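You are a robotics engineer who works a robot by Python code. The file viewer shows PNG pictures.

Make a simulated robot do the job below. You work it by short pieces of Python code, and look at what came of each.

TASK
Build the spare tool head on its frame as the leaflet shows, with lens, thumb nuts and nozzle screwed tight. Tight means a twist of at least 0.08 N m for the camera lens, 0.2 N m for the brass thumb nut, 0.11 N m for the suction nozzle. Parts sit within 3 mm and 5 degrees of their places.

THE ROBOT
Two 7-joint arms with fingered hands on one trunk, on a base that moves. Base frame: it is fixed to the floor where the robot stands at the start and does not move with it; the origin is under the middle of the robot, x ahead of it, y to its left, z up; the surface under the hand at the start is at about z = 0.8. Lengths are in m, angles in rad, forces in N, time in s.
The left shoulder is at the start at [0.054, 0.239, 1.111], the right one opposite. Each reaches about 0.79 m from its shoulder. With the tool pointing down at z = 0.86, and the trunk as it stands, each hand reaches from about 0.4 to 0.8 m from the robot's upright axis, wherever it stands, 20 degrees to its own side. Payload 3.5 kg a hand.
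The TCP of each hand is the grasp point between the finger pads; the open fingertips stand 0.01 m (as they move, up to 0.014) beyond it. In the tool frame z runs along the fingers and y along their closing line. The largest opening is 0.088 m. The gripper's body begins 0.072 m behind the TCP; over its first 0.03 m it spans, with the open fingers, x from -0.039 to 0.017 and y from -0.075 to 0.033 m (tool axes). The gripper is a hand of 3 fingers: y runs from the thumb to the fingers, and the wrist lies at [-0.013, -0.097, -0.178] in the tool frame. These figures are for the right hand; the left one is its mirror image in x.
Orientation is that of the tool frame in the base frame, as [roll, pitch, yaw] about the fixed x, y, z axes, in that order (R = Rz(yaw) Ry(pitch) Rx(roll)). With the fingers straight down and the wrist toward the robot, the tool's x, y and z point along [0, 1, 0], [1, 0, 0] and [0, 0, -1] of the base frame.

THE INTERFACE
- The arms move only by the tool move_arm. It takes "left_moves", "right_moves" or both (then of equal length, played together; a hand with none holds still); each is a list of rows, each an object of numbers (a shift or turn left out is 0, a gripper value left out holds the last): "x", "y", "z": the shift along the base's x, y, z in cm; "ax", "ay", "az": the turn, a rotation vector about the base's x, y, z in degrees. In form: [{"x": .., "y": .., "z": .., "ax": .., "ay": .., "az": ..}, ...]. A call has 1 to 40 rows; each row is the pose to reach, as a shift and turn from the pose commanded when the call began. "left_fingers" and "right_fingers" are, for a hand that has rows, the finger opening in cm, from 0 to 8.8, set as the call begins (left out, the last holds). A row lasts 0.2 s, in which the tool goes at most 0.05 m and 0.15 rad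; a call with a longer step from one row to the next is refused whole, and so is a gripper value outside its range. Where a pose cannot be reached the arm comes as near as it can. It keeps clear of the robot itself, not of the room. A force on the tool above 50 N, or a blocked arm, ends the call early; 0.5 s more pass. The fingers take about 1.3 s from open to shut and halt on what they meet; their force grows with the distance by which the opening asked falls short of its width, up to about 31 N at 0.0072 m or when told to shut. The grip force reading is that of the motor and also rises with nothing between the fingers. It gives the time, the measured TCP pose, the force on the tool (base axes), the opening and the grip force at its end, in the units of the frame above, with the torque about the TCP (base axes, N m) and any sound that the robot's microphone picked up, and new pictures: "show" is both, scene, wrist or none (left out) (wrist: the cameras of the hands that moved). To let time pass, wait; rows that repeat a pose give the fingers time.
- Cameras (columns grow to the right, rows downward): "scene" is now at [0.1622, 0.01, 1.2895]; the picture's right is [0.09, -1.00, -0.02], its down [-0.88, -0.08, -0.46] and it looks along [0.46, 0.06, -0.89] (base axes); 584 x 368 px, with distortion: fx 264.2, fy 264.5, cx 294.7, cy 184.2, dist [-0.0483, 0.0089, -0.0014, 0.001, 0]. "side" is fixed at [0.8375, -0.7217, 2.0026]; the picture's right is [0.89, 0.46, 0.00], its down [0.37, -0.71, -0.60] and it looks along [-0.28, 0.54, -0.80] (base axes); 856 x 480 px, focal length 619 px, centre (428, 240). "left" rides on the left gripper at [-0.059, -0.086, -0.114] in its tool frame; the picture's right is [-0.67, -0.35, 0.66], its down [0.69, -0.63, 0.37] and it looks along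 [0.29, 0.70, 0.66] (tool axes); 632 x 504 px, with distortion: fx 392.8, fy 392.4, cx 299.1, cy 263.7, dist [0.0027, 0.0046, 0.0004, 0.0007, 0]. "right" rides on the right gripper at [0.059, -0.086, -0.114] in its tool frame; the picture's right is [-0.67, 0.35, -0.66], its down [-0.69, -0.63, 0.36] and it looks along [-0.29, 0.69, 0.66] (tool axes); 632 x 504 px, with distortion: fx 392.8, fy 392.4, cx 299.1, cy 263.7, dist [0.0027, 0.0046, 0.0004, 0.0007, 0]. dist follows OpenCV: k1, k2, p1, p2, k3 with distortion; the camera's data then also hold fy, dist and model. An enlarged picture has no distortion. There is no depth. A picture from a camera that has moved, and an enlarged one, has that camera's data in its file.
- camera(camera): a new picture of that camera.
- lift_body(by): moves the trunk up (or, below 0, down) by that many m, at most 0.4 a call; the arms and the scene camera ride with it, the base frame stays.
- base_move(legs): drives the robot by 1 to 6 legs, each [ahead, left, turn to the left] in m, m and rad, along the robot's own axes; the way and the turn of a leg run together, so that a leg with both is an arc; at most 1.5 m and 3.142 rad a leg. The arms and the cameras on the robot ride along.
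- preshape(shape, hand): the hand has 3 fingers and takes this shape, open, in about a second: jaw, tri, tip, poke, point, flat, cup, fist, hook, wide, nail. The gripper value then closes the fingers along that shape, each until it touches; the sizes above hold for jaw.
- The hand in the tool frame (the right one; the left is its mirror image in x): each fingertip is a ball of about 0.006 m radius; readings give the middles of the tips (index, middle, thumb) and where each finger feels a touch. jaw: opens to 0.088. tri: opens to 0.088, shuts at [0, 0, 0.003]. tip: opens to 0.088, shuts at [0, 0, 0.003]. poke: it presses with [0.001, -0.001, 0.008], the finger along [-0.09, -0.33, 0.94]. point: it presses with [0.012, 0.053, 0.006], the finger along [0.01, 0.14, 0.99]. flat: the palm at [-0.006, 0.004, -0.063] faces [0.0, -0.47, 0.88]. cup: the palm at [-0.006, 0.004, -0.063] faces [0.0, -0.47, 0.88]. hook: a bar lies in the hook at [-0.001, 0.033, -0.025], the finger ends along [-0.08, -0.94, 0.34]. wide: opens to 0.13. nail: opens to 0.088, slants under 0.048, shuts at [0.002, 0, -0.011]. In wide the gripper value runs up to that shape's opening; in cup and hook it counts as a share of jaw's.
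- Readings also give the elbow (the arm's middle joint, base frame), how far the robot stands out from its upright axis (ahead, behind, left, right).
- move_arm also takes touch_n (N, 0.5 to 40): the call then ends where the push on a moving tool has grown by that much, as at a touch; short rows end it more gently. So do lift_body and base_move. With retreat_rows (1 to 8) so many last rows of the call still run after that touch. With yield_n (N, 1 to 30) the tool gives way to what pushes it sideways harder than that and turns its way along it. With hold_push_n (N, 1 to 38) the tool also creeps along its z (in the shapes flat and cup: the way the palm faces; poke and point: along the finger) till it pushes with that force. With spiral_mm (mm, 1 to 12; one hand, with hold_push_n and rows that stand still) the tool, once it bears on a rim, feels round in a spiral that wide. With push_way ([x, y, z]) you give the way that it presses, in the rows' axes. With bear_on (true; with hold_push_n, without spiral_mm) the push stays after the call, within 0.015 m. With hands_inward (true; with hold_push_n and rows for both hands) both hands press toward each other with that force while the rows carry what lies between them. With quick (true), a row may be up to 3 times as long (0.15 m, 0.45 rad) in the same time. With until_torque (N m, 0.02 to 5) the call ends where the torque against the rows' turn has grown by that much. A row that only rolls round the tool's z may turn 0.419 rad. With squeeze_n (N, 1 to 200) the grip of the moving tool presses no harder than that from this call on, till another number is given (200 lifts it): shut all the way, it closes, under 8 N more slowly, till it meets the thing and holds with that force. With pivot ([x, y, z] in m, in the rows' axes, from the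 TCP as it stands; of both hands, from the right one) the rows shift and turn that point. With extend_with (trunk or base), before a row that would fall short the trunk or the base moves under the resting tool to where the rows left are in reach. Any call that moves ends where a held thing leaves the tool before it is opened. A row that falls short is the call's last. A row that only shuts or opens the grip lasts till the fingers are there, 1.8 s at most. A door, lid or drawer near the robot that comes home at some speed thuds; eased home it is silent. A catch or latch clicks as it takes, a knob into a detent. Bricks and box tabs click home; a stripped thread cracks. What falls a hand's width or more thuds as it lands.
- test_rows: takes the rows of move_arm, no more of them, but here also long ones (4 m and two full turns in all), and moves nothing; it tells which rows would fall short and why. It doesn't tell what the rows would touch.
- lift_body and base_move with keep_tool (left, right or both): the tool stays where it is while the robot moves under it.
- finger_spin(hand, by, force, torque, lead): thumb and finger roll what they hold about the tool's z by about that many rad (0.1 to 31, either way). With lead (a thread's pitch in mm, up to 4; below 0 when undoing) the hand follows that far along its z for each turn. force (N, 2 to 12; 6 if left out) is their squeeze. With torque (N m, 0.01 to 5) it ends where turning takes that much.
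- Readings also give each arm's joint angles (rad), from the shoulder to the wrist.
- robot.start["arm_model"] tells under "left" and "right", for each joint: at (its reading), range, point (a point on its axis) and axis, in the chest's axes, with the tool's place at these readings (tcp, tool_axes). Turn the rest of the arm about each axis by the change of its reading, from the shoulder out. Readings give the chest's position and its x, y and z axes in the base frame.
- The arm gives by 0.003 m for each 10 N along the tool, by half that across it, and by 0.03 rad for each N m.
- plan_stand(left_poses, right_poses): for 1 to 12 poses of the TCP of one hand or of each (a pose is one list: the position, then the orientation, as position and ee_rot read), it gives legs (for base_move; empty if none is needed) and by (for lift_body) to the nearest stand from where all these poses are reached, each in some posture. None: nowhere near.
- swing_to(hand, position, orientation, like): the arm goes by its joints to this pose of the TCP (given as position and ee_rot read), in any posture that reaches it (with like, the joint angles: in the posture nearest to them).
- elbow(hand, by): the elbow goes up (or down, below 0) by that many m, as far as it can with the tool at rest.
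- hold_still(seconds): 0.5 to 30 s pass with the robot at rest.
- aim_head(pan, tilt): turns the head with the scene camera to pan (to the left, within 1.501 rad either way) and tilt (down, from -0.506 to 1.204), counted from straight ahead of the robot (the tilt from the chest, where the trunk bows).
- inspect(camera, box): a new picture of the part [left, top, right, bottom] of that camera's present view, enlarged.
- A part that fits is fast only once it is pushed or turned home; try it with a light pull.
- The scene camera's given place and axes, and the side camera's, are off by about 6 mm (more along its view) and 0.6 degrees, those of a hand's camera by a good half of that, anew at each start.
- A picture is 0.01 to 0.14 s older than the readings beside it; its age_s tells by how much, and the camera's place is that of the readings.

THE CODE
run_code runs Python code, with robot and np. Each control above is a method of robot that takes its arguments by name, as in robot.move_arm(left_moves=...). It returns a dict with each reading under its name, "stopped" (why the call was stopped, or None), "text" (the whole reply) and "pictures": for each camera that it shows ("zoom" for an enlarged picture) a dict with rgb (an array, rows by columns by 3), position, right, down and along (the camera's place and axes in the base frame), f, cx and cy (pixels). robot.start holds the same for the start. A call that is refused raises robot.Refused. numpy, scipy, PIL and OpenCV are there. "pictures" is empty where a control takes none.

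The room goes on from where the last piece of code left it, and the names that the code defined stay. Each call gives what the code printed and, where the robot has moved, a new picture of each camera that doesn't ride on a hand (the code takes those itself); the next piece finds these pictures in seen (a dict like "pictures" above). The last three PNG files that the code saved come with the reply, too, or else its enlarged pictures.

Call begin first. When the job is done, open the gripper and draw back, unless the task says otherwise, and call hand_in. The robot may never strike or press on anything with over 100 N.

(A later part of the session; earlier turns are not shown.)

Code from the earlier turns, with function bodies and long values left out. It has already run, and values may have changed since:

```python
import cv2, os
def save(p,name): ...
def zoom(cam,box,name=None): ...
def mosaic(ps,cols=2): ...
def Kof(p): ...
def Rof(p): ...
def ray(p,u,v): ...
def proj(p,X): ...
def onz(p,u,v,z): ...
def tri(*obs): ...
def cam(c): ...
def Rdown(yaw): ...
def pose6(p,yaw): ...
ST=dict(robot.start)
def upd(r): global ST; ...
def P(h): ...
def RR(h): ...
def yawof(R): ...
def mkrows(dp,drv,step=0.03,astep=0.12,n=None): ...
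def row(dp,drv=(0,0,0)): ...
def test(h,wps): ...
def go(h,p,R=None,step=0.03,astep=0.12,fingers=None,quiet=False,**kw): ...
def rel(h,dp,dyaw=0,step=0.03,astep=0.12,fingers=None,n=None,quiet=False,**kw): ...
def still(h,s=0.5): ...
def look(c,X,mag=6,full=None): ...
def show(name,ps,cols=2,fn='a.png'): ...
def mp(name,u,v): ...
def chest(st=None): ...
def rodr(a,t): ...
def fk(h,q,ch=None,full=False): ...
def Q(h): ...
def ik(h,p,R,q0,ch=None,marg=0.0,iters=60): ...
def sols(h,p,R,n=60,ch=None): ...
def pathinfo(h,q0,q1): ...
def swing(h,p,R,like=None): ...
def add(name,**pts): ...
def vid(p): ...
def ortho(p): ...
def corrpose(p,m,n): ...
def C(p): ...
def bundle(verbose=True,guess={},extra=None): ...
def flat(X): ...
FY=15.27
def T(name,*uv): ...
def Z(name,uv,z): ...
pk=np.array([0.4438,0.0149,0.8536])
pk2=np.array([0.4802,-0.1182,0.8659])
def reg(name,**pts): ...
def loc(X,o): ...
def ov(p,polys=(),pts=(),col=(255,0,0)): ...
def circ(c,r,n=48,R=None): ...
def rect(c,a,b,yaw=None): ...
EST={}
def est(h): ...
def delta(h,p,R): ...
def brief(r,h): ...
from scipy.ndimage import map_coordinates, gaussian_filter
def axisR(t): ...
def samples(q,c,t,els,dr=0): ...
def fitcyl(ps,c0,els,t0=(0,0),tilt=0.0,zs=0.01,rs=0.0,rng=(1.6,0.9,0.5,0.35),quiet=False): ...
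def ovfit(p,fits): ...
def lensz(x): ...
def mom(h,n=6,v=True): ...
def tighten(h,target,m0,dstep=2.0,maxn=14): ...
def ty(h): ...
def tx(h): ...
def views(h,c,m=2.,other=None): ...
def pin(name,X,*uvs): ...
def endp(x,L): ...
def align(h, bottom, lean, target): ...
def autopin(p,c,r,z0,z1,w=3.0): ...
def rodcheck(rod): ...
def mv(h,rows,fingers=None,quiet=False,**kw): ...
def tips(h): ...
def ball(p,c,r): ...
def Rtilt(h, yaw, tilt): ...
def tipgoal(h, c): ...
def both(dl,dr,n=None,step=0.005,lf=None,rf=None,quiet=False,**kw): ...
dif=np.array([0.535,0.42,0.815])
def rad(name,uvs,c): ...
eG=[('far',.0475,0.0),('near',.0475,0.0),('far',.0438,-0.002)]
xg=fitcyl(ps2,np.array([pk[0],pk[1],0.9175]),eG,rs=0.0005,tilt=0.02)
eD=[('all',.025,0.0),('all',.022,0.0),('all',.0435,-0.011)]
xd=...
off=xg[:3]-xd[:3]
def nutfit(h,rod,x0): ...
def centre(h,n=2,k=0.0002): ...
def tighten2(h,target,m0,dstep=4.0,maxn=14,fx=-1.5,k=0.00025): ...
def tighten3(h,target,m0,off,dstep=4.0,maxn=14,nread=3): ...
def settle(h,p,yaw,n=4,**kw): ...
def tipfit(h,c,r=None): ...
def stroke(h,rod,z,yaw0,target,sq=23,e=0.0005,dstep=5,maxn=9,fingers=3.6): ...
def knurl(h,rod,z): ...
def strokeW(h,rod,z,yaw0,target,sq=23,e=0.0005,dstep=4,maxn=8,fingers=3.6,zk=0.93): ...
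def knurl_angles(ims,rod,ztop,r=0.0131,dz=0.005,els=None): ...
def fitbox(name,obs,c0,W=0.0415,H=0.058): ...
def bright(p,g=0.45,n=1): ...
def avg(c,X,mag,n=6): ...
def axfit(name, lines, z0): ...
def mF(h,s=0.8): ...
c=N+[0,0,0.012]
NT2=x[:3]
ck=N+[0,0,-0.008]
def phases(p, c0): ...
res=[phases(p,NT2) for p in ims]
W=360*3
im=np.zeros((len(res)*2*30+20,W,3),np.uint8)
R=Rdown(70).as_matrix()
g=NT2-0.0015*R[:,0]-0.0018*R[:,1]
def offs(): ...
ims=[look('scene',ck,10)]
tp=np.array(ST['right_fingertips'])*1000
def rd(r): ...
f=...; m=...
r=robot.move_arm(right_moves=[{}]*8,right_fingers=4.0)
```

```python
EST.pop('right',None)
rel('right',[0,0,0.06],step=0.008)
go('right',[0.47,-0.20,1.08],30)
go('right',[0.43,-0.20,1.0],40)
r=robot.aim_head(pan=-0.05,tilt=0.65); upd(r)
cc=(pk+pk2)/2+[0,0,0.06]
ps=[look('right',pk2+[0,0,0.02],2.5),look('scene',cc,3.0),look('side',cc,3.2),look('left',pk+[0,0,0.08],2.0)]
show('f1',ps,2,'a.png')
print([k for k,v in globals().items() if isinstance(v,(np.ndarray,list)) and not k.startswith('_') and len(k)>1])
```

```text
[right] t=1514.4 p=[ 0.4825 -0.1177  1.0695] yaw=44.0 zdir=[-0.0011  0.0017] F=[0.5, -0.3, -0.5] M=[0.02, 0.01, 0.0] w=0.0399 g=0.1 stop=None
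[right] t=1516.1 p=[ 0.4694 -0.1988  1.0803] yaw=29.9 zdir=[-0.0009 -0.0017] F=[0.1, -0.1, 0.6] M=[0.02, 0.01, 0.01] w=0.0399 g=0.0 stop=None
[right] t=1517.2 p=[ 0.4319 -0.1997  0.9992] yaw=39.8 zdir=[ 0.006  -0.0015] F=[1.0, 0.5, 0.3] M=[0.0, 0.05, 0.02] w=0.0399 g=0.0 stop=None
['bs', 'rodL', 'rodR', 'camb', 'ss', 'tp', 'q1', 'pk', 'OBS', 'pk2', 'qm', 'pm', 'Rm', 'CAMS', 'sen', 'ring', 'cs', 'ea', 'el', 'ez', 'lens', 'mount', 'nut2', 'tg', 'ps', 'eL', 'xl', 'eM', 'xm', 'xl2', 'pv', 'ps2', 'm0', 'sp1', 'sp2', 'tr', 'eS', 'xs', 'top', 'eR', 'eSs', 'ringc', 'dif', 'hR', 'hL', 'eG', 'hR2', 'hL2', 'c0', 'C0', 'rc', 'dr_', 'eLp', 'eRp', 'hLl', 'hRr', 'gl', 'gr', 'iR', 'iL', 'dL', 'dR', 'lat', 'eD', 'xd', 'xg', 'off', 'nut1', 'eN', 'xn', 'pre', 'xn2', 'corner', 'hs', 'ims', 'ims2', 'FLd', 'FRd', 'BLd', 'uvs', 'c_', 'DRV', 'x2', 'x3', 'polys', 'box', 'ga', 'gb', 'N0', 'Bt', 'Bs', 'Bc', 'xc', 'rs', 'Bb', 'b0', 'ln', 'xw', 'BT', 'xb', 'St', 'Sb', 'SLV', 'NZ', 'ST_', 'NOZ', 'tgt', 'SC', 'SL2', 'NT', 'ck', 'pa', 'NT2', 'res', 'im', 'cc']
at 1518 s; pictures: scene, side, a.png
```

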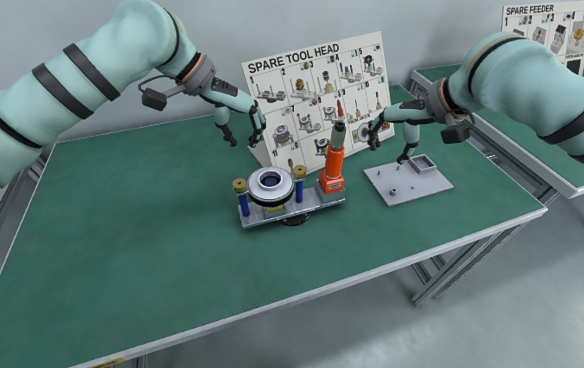

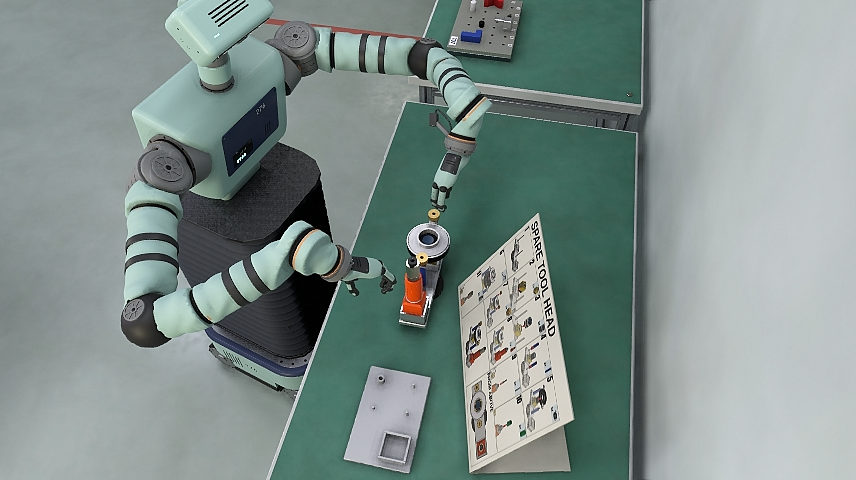

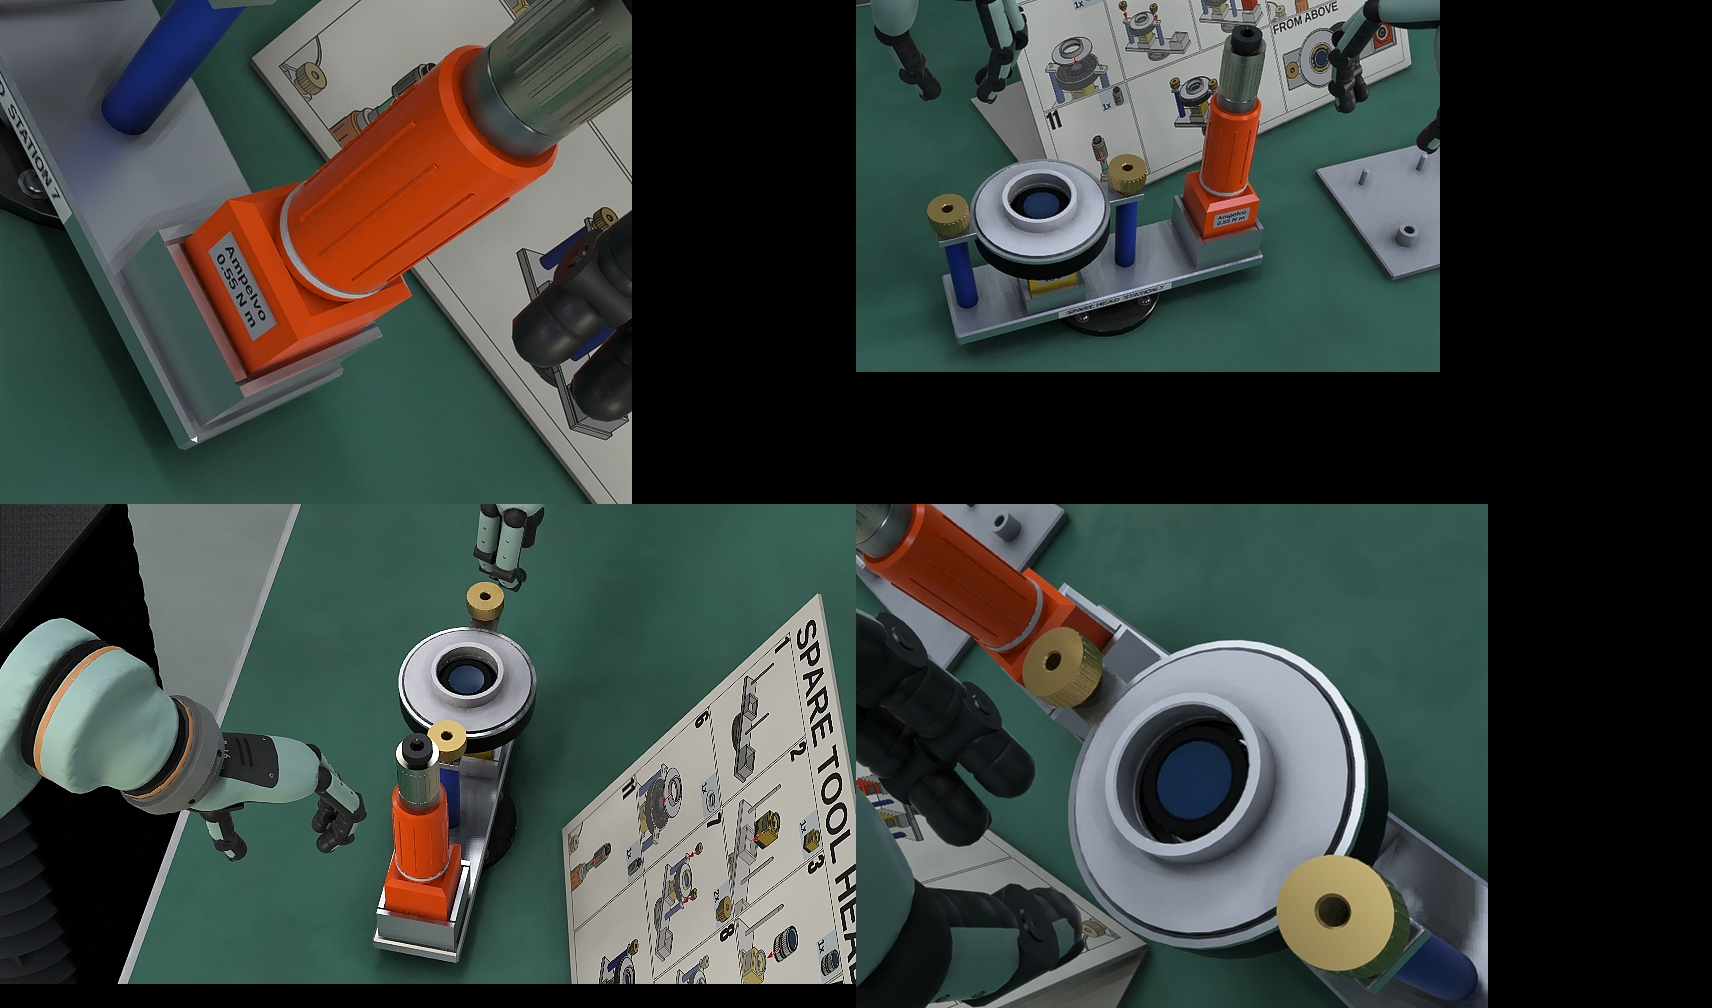

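```python
c2=pk2+[0,0,0.015]
ps=[look('right',c2,4),look('scene',c2,9),look('side',c2,12)]
show('f2',ps,2,'a.png')
ps2=[look('right',NT2,4),look('scene',NT2,9),look('side',NT2,12),look('left',NT2,5)]
x=fitcyl(ps2[1:],NT2,[('all',0.0094,0),('near',0.01285,-0.0082),('sil',0.01285,-0.012,-0.04)],rng=(2.0,1,0.5,0.35)); print((x[:3]-pk2)*1000)
print('dif',dif,'eD',eD,'xd',xd,'eG',eG,'xg',xg,'off',off)
```

```text
fit [ 0.4801 -0.1181  1.0295] lean deg [0. 0.] dr mm -0.00 inliers 134 / 180
[ -0.0832   0.0698 163.6153]
dif [0.535 0.42  0.815] eD [('all', 0.025, 0.0), ('all', 0.022, 0.0), ('all', 0.0435, -0.011)] xd [ 0.4445  0.0149  0.9284  0.0023  0.0023 -0.0003] eG [('far', 0.0475, 0.0), ('near', 0.0475, 0.0), ('far', 0.0438, -0.002)] xg [ 0.4439  0.0152  0.9183  0.0168 -0.0121  0.0002] off [-0.0006  0.0003  0.    ]
at 1518 s; pictures: a.png
```

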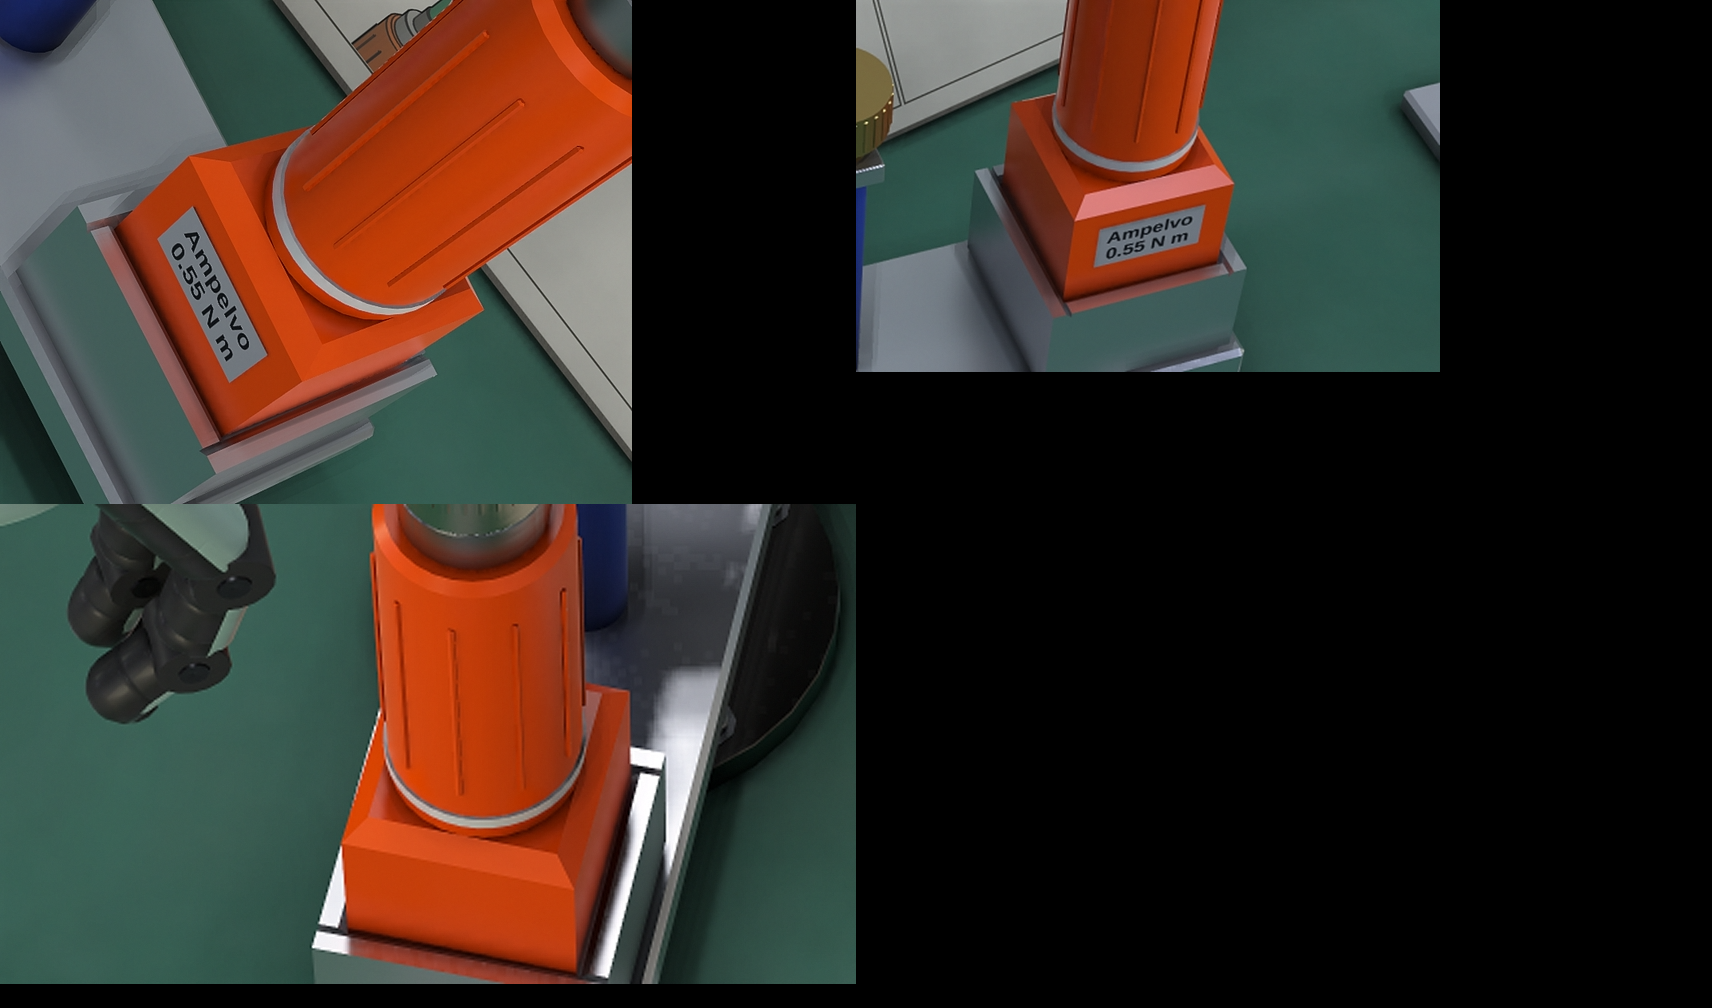

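```python
reg('f2',FL2=(78,206),FR2=(217,474),BR2=(436,375))
reg('f2',BL2=(975,171),FL2=(1055,319),FR2=(1245,268))
pts={'FL':T('f2',(190,157),(1075,222)),'FR':T('f2',(300,380),(1233,183),(342,843)),'BR':T('f2',(483,310),(574,888)),'BL':T('f2',(1013,103),(629,691))}
cen=np.mean(list(pts.values()),0); print('centre rel pocket',((cen-pk2)*1000).round(1),'bottom z',cen[2]-0.0562)
d=pts['BR']-pts['FR']+pts['BL']-pts['FL']; e=pts['FL']-pts['FR']+pts['BL']-pts['BR']
print('yaw',np.degrees(np.arctan2(d[1],d[0]))-FY,np.degrees(np.arctan2(e[1],e[0]))-90-FY)
```

```text
reg right [-0.   0.6  0.5  1.  -1.3  0.4] res px [-0.7  0.4 -0.3 -0.8  1.2  0.2]
reg scene [ 0.1  0.1  0.1  0.3 -0.8 -0.5] res px [ 0.8  0.4 -1.6 -0.7  0.8  0.3]
[ 0.4548 -0.1033  0.8934] [0.2 0.2]
[ 0.465  -0.1435  0.8937] [0.3 0.2 0.1]
[ 0.5055 -0.1333  0.8938] [0.1 0.1]
[ 0.4952 -0.0931  0.894 ] [0.2 0.2]
centre rel pocket [-0.1 -0.1 27.8] bottom z 0.8375447783681479
yaw -1.1000333052407338 -1.0104910051566982
at 1518 s; pictures: none, as the robot has not moved
```

```python
go('right',[0.40,-0.28,1.03],30)
go('left',[0.43,0.06,1.01],0,fingers=6.2)
Dc=np.array([0.4442,0.0150,0.9284])
settle('left',[Dc[0],Dc[1],0.96],10,n=2)
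go('left',[Dc[0],Dc[1],0.9265],10,step=0.003,touch_n=2.5)
F0=mF('left',1.0); print('F0',F0)
ps=[look('left',Dc,1.8),look('scene',Dc,6),look('side',Dc,8)]
show('g1',ps,2,'a.png')
```

```text
[right] t=1519.5 p=[ 0.3985 -0.2819  1.0302] yaw=29.7 zdir=[0.0027 0.0004] F=[0.5, 0.6, 0.0] M=[-0.03, -0.03, 0.02] w=0.0399 g=0.0 stop=None
[left] t=1522.6 p=[0.429  0.0606 1.0117] yaw=0.2 zdir=[ 0.0046 -0.007 ] F=[-0.3, -0.1, 0.0] M=[0.01, -0.03, 0.04] w=0.0625 g=0.0 stop=None
[left] t=1530.8 p=[0.4423 0.0154 0.9271] yaw=10.4 zdir=[-0.0021  0.0027] F=[-0.7, 0.0, 0.1] M=[0.0, 0.01, 0.01] w=0.0625 g=0.0 stop=None
F0 [-0.02  0.14 -0.24]
at 1532 s; pictures: scene, side, a.png
```

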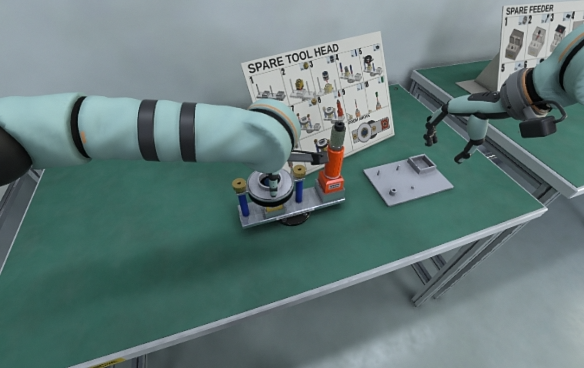

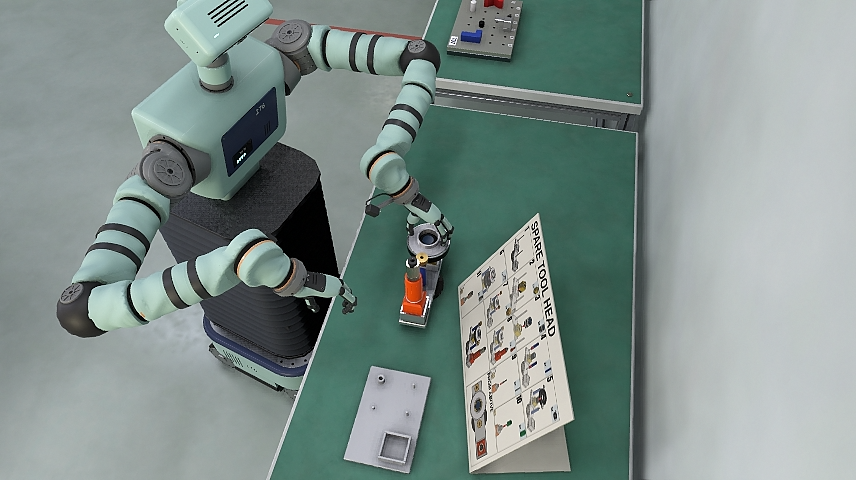

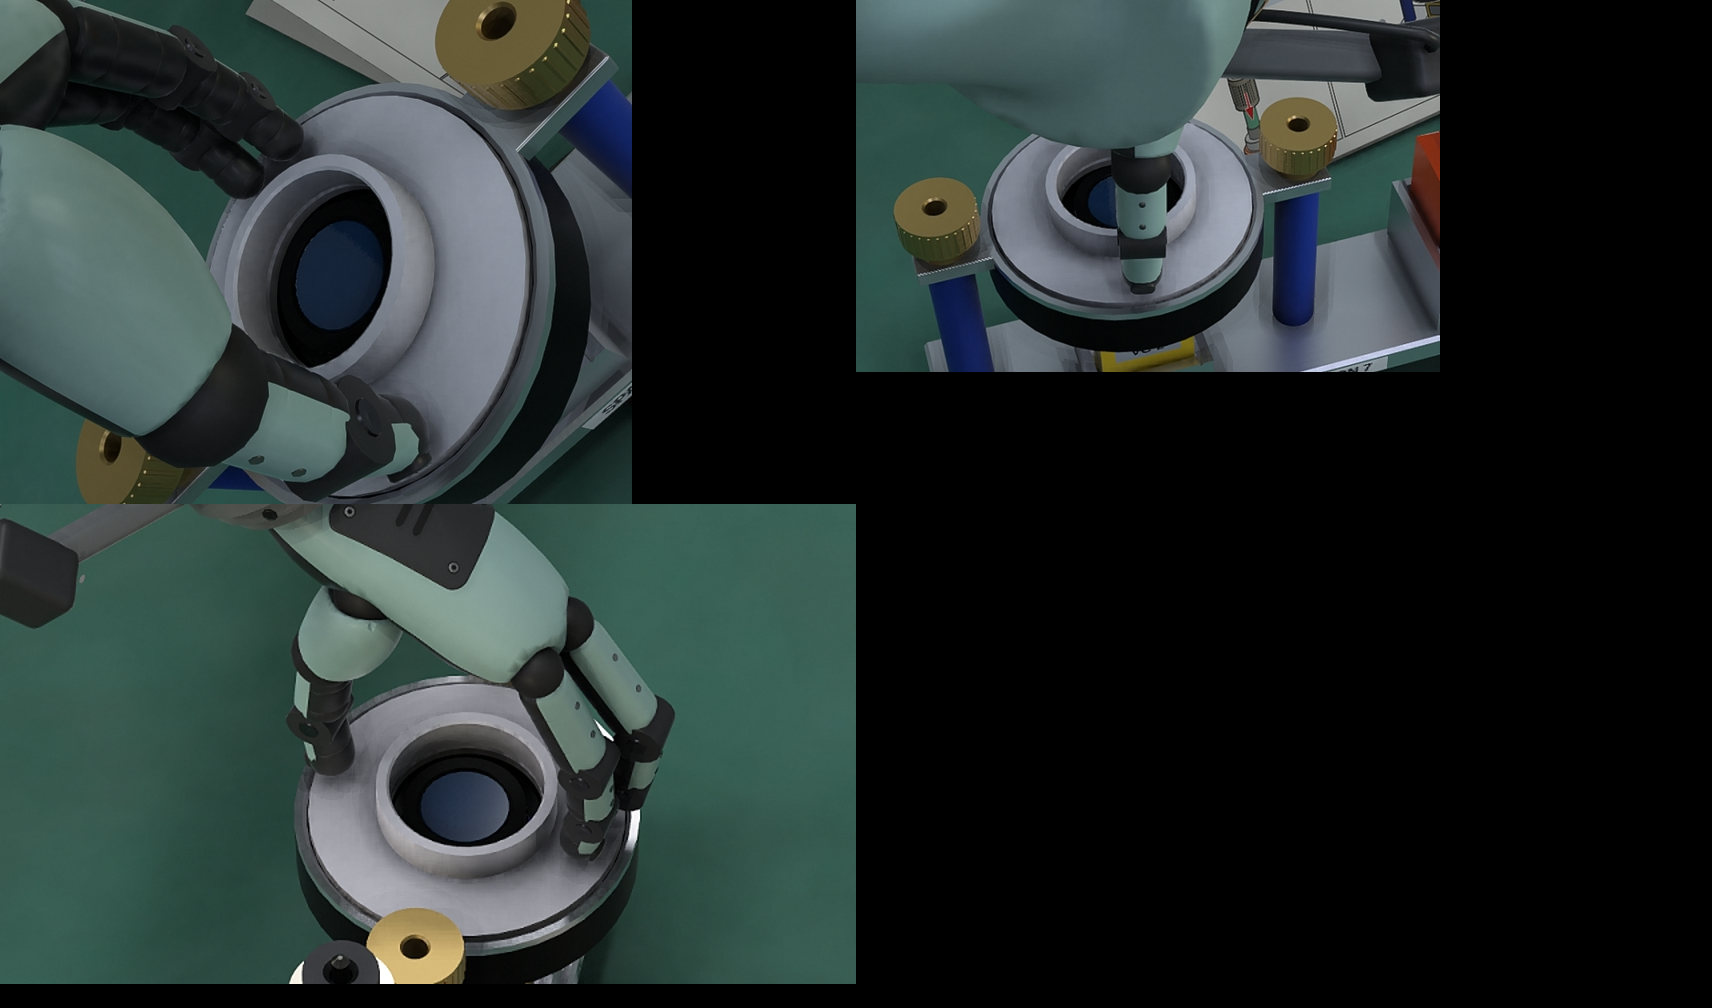

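```python
rel('left',[0.0005,0,-0.0015],quiet=True,touch_n=2)
rel('left',[0,0,0],n=8,fingers=0,squeeze_n=6,quiet=True); brief(ST,'left') if False else None
print(ST['left_gripper_width'],ST['left_grasp_force'],ST.get('left_touch'),mF('left'))
pa=[look('scene',Dc,8)]
up=0
for i in range(8):
    r=rel('left',[0,0,0.0005],quiet=True); up+=0.0005
    F=mF('left'); print(up,F,[l for l in r['text'].split('\n') if 'heard' in l])
    if F[2]<-1.6: break
pa.append(look('scene',Dc,8))
rel('left',[0,0,-up],quiet=True); print(mF('left'))
r=robot.move_arm(left_moves=[{}]*8,left_fingers=6.4); upd(r); brief(r,'left')
pa.append(look('scene',Dc,8))
show('g2',pa,3,'a.png')
```

```text
0.0441 5.9 [[-0.0064, 0.0237, 0.0028], [0.006, 0.0253, 0.0037], [-0.0001, -0.0249, 0.003]] [ 2.08  0.34 -0.06]
0.0005 [ 2.08 -0.1  -0.21] []
0.001 [ 0.82 -0.21  0.03] []
0.0015 [ 2.06 -0.25 -1.87] []
[ 2.63 -0.34  0.32]
[left] t=1543.3 p=[0.4432 0.015  0.9255] yaw=10.4 zdir=[-0.0021  0.0027] F=[-0.2, 0.8, 0.4] M=[-0.01, 0.01, -0.01] w=0.0641 g=0.0 stop=None
   > left_mean force: [0.57, -0.04, 0.08]
at 1543 s; pictures: scene, side, a.png
```

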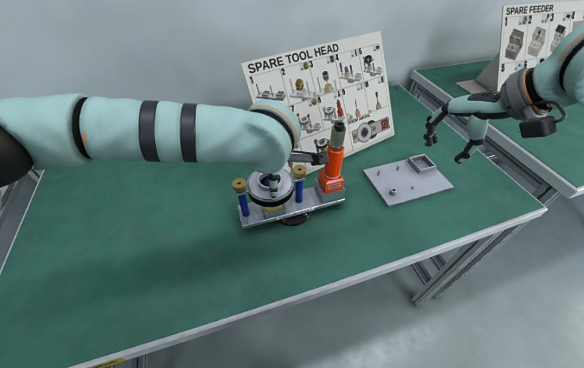

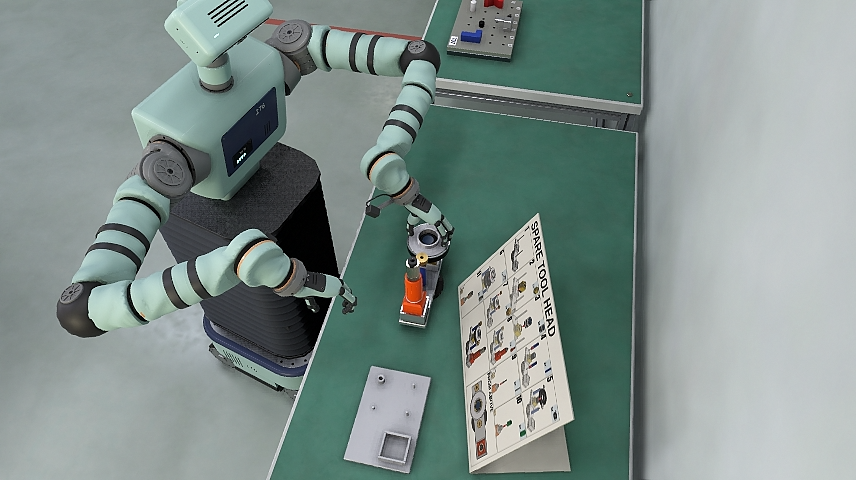

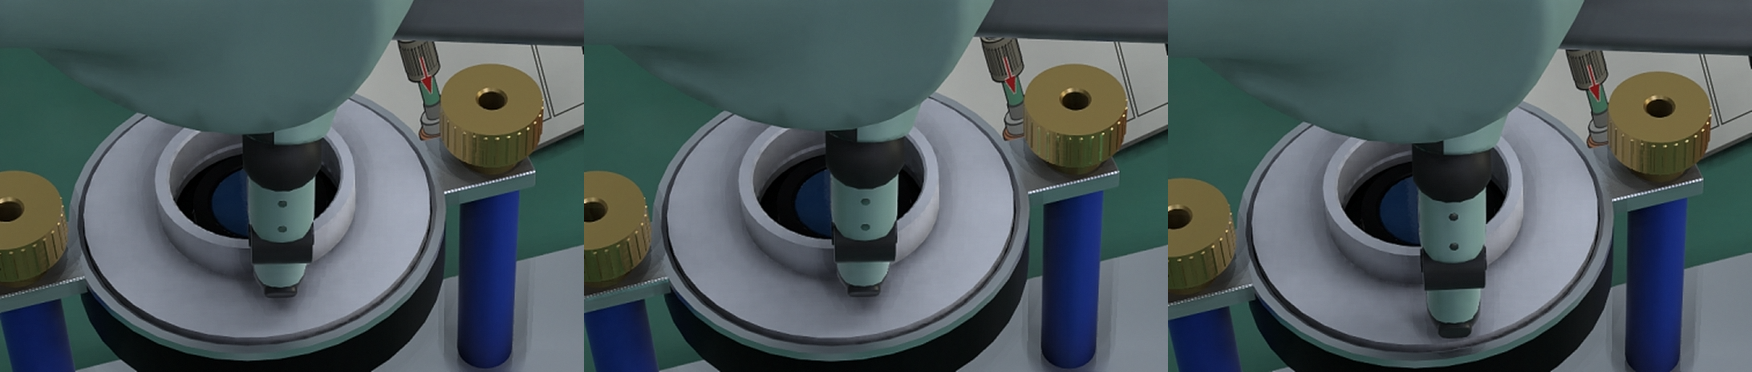

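```python
EST.clear()
rel('left',[0,0,0.08],step=0.01)
go('left',[0.36,0.22,1.03],-25,fingers=8.0)
go('right',[0.35,-0.28,1.03],30,fingers=8.0)
r=robot.aim_head(pan=-0.05,tilt=0.62); upd(r)
upd(robot.hold_still(seconds=3))
cc=(pk+pk2)/2+[0,0,0.07]
ps=[look('scene',cc,2.8),look('side',cc,3.0),look('left',cc,1.8),look('right',cc,1.8)]
show('z1',ps,2,'a.png')
p=cam('scene')
z1=look('scene',np.array([0.655,-0.19,0.90]),6)
ps=[look('scene',pk+[0,0,0.03],6),z1]
show('z2',ps,2,'b.png')
```

```text
[left] t=1545.5 p=[0.4468 0.0158 1.005 ] yaw=10.4 zdir=[-0.0021  0.0027] F=[0.2, 1.0, 0.5] M=[-0.02, -0.02, 0.01] w=0.0641 g=0.1 stop=None
[left] t=1547.6 p=[0.3594 0.221  1.0297] yaw=-25.3 zdir=[ 0.0034 -0.006 ] F=[0.0, 0.1, 0.2] M=[0.02, 0.01, -0.01] w=0.0807 g=0.0 stop=None
[right] t=1548.6 p=[ 0.3517 -0.2805  1.0291] yaw=30.2 zdir=[-0.     -0.0012] F=[0.8, 0.1, -0.2] M=[-0.01, -0.01, 0.01] w=0.0806 g=0.1 stop=None
at 1553 s; pictures: scene, side, a.png, b.png
```

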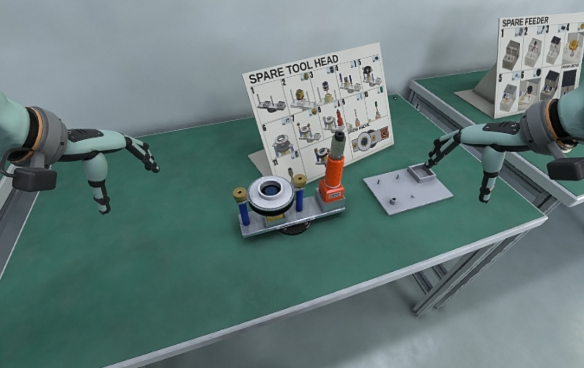

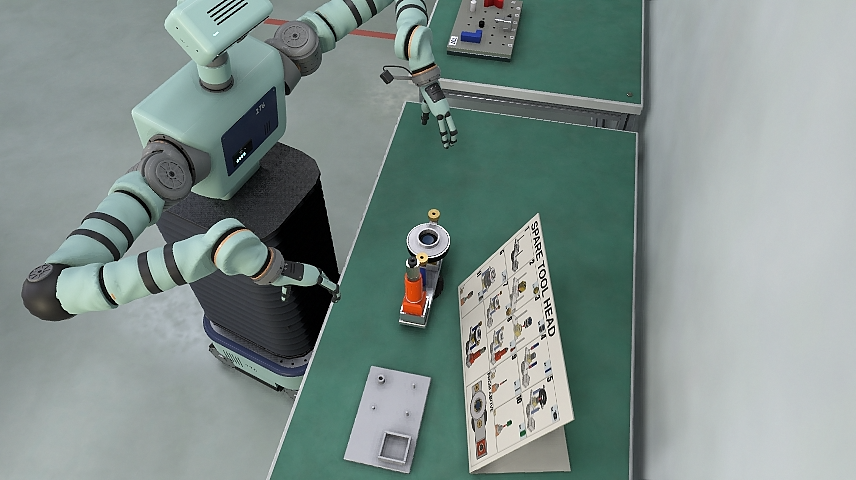

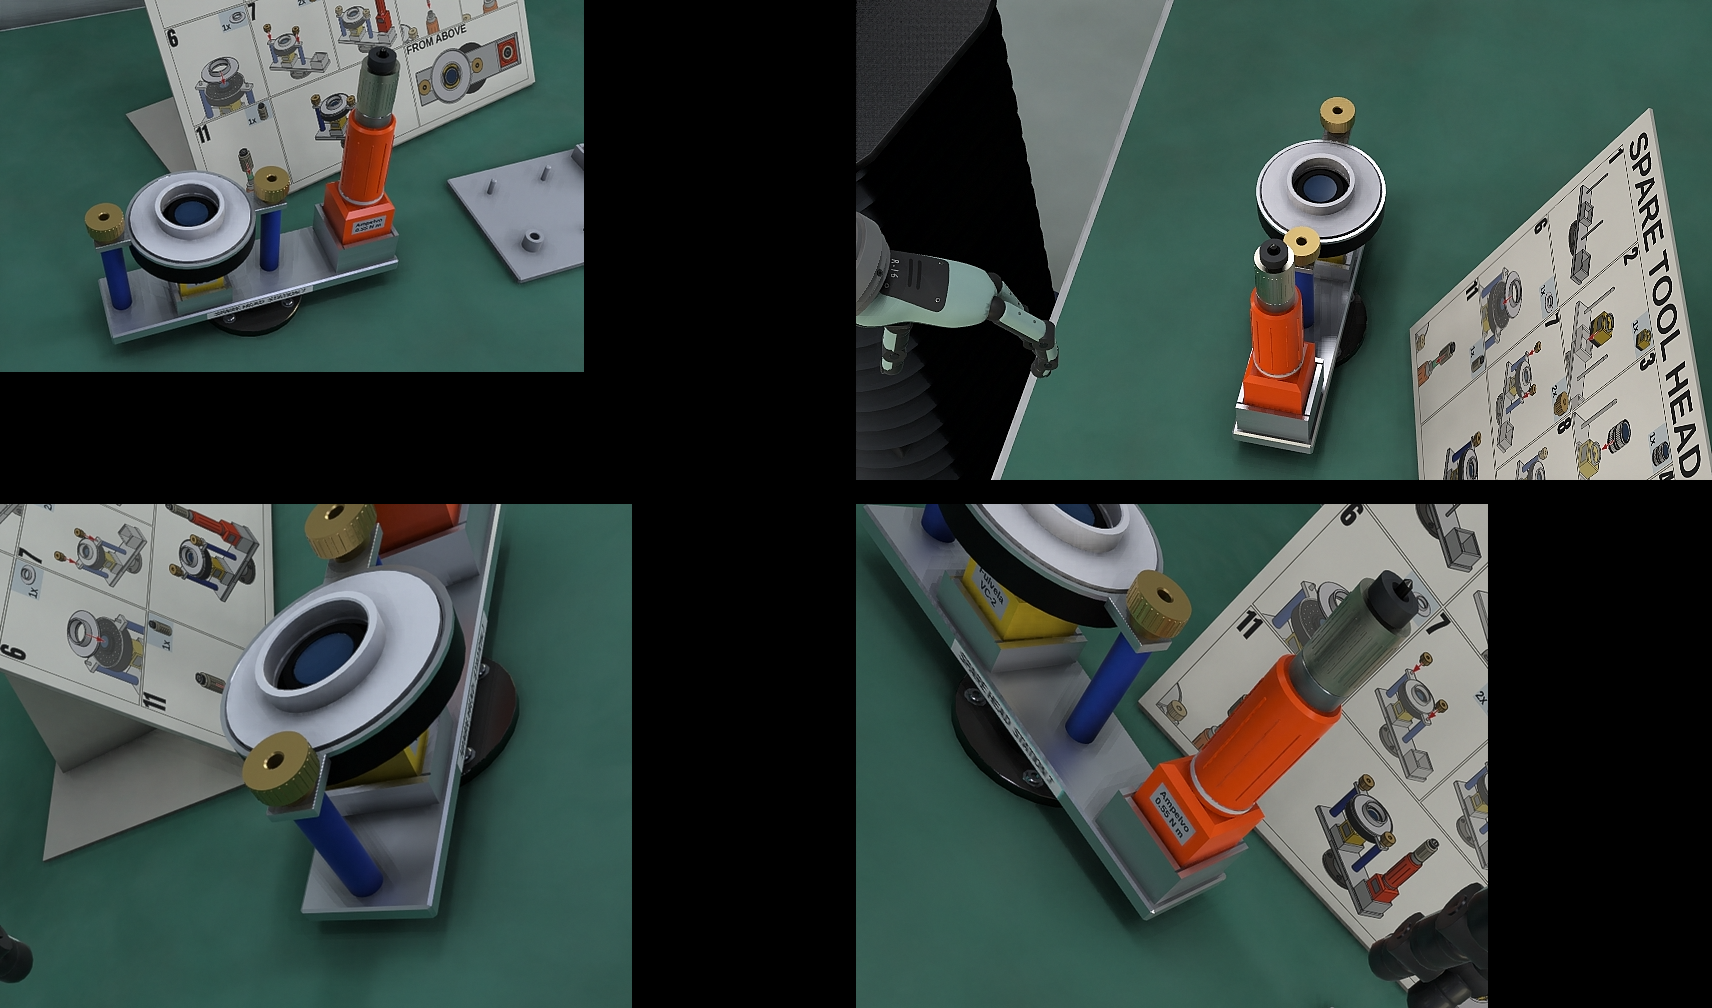

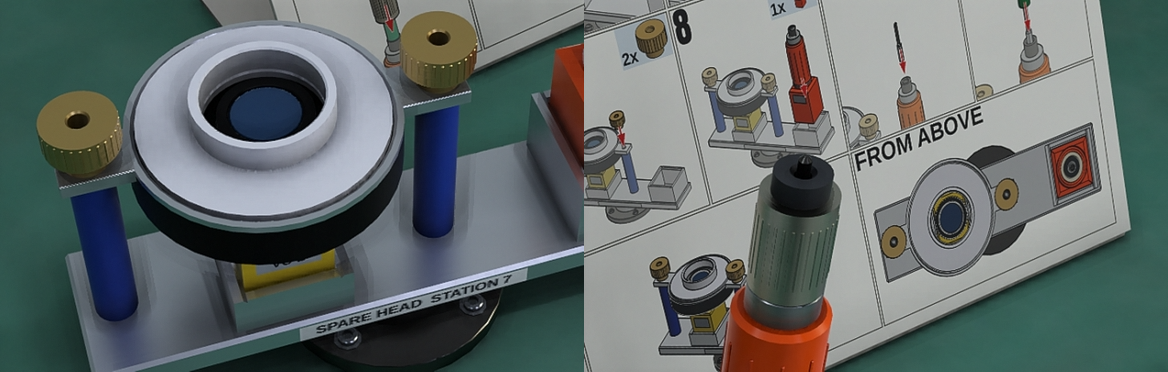

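Request:
hand_in()

```text
Handed in.
```

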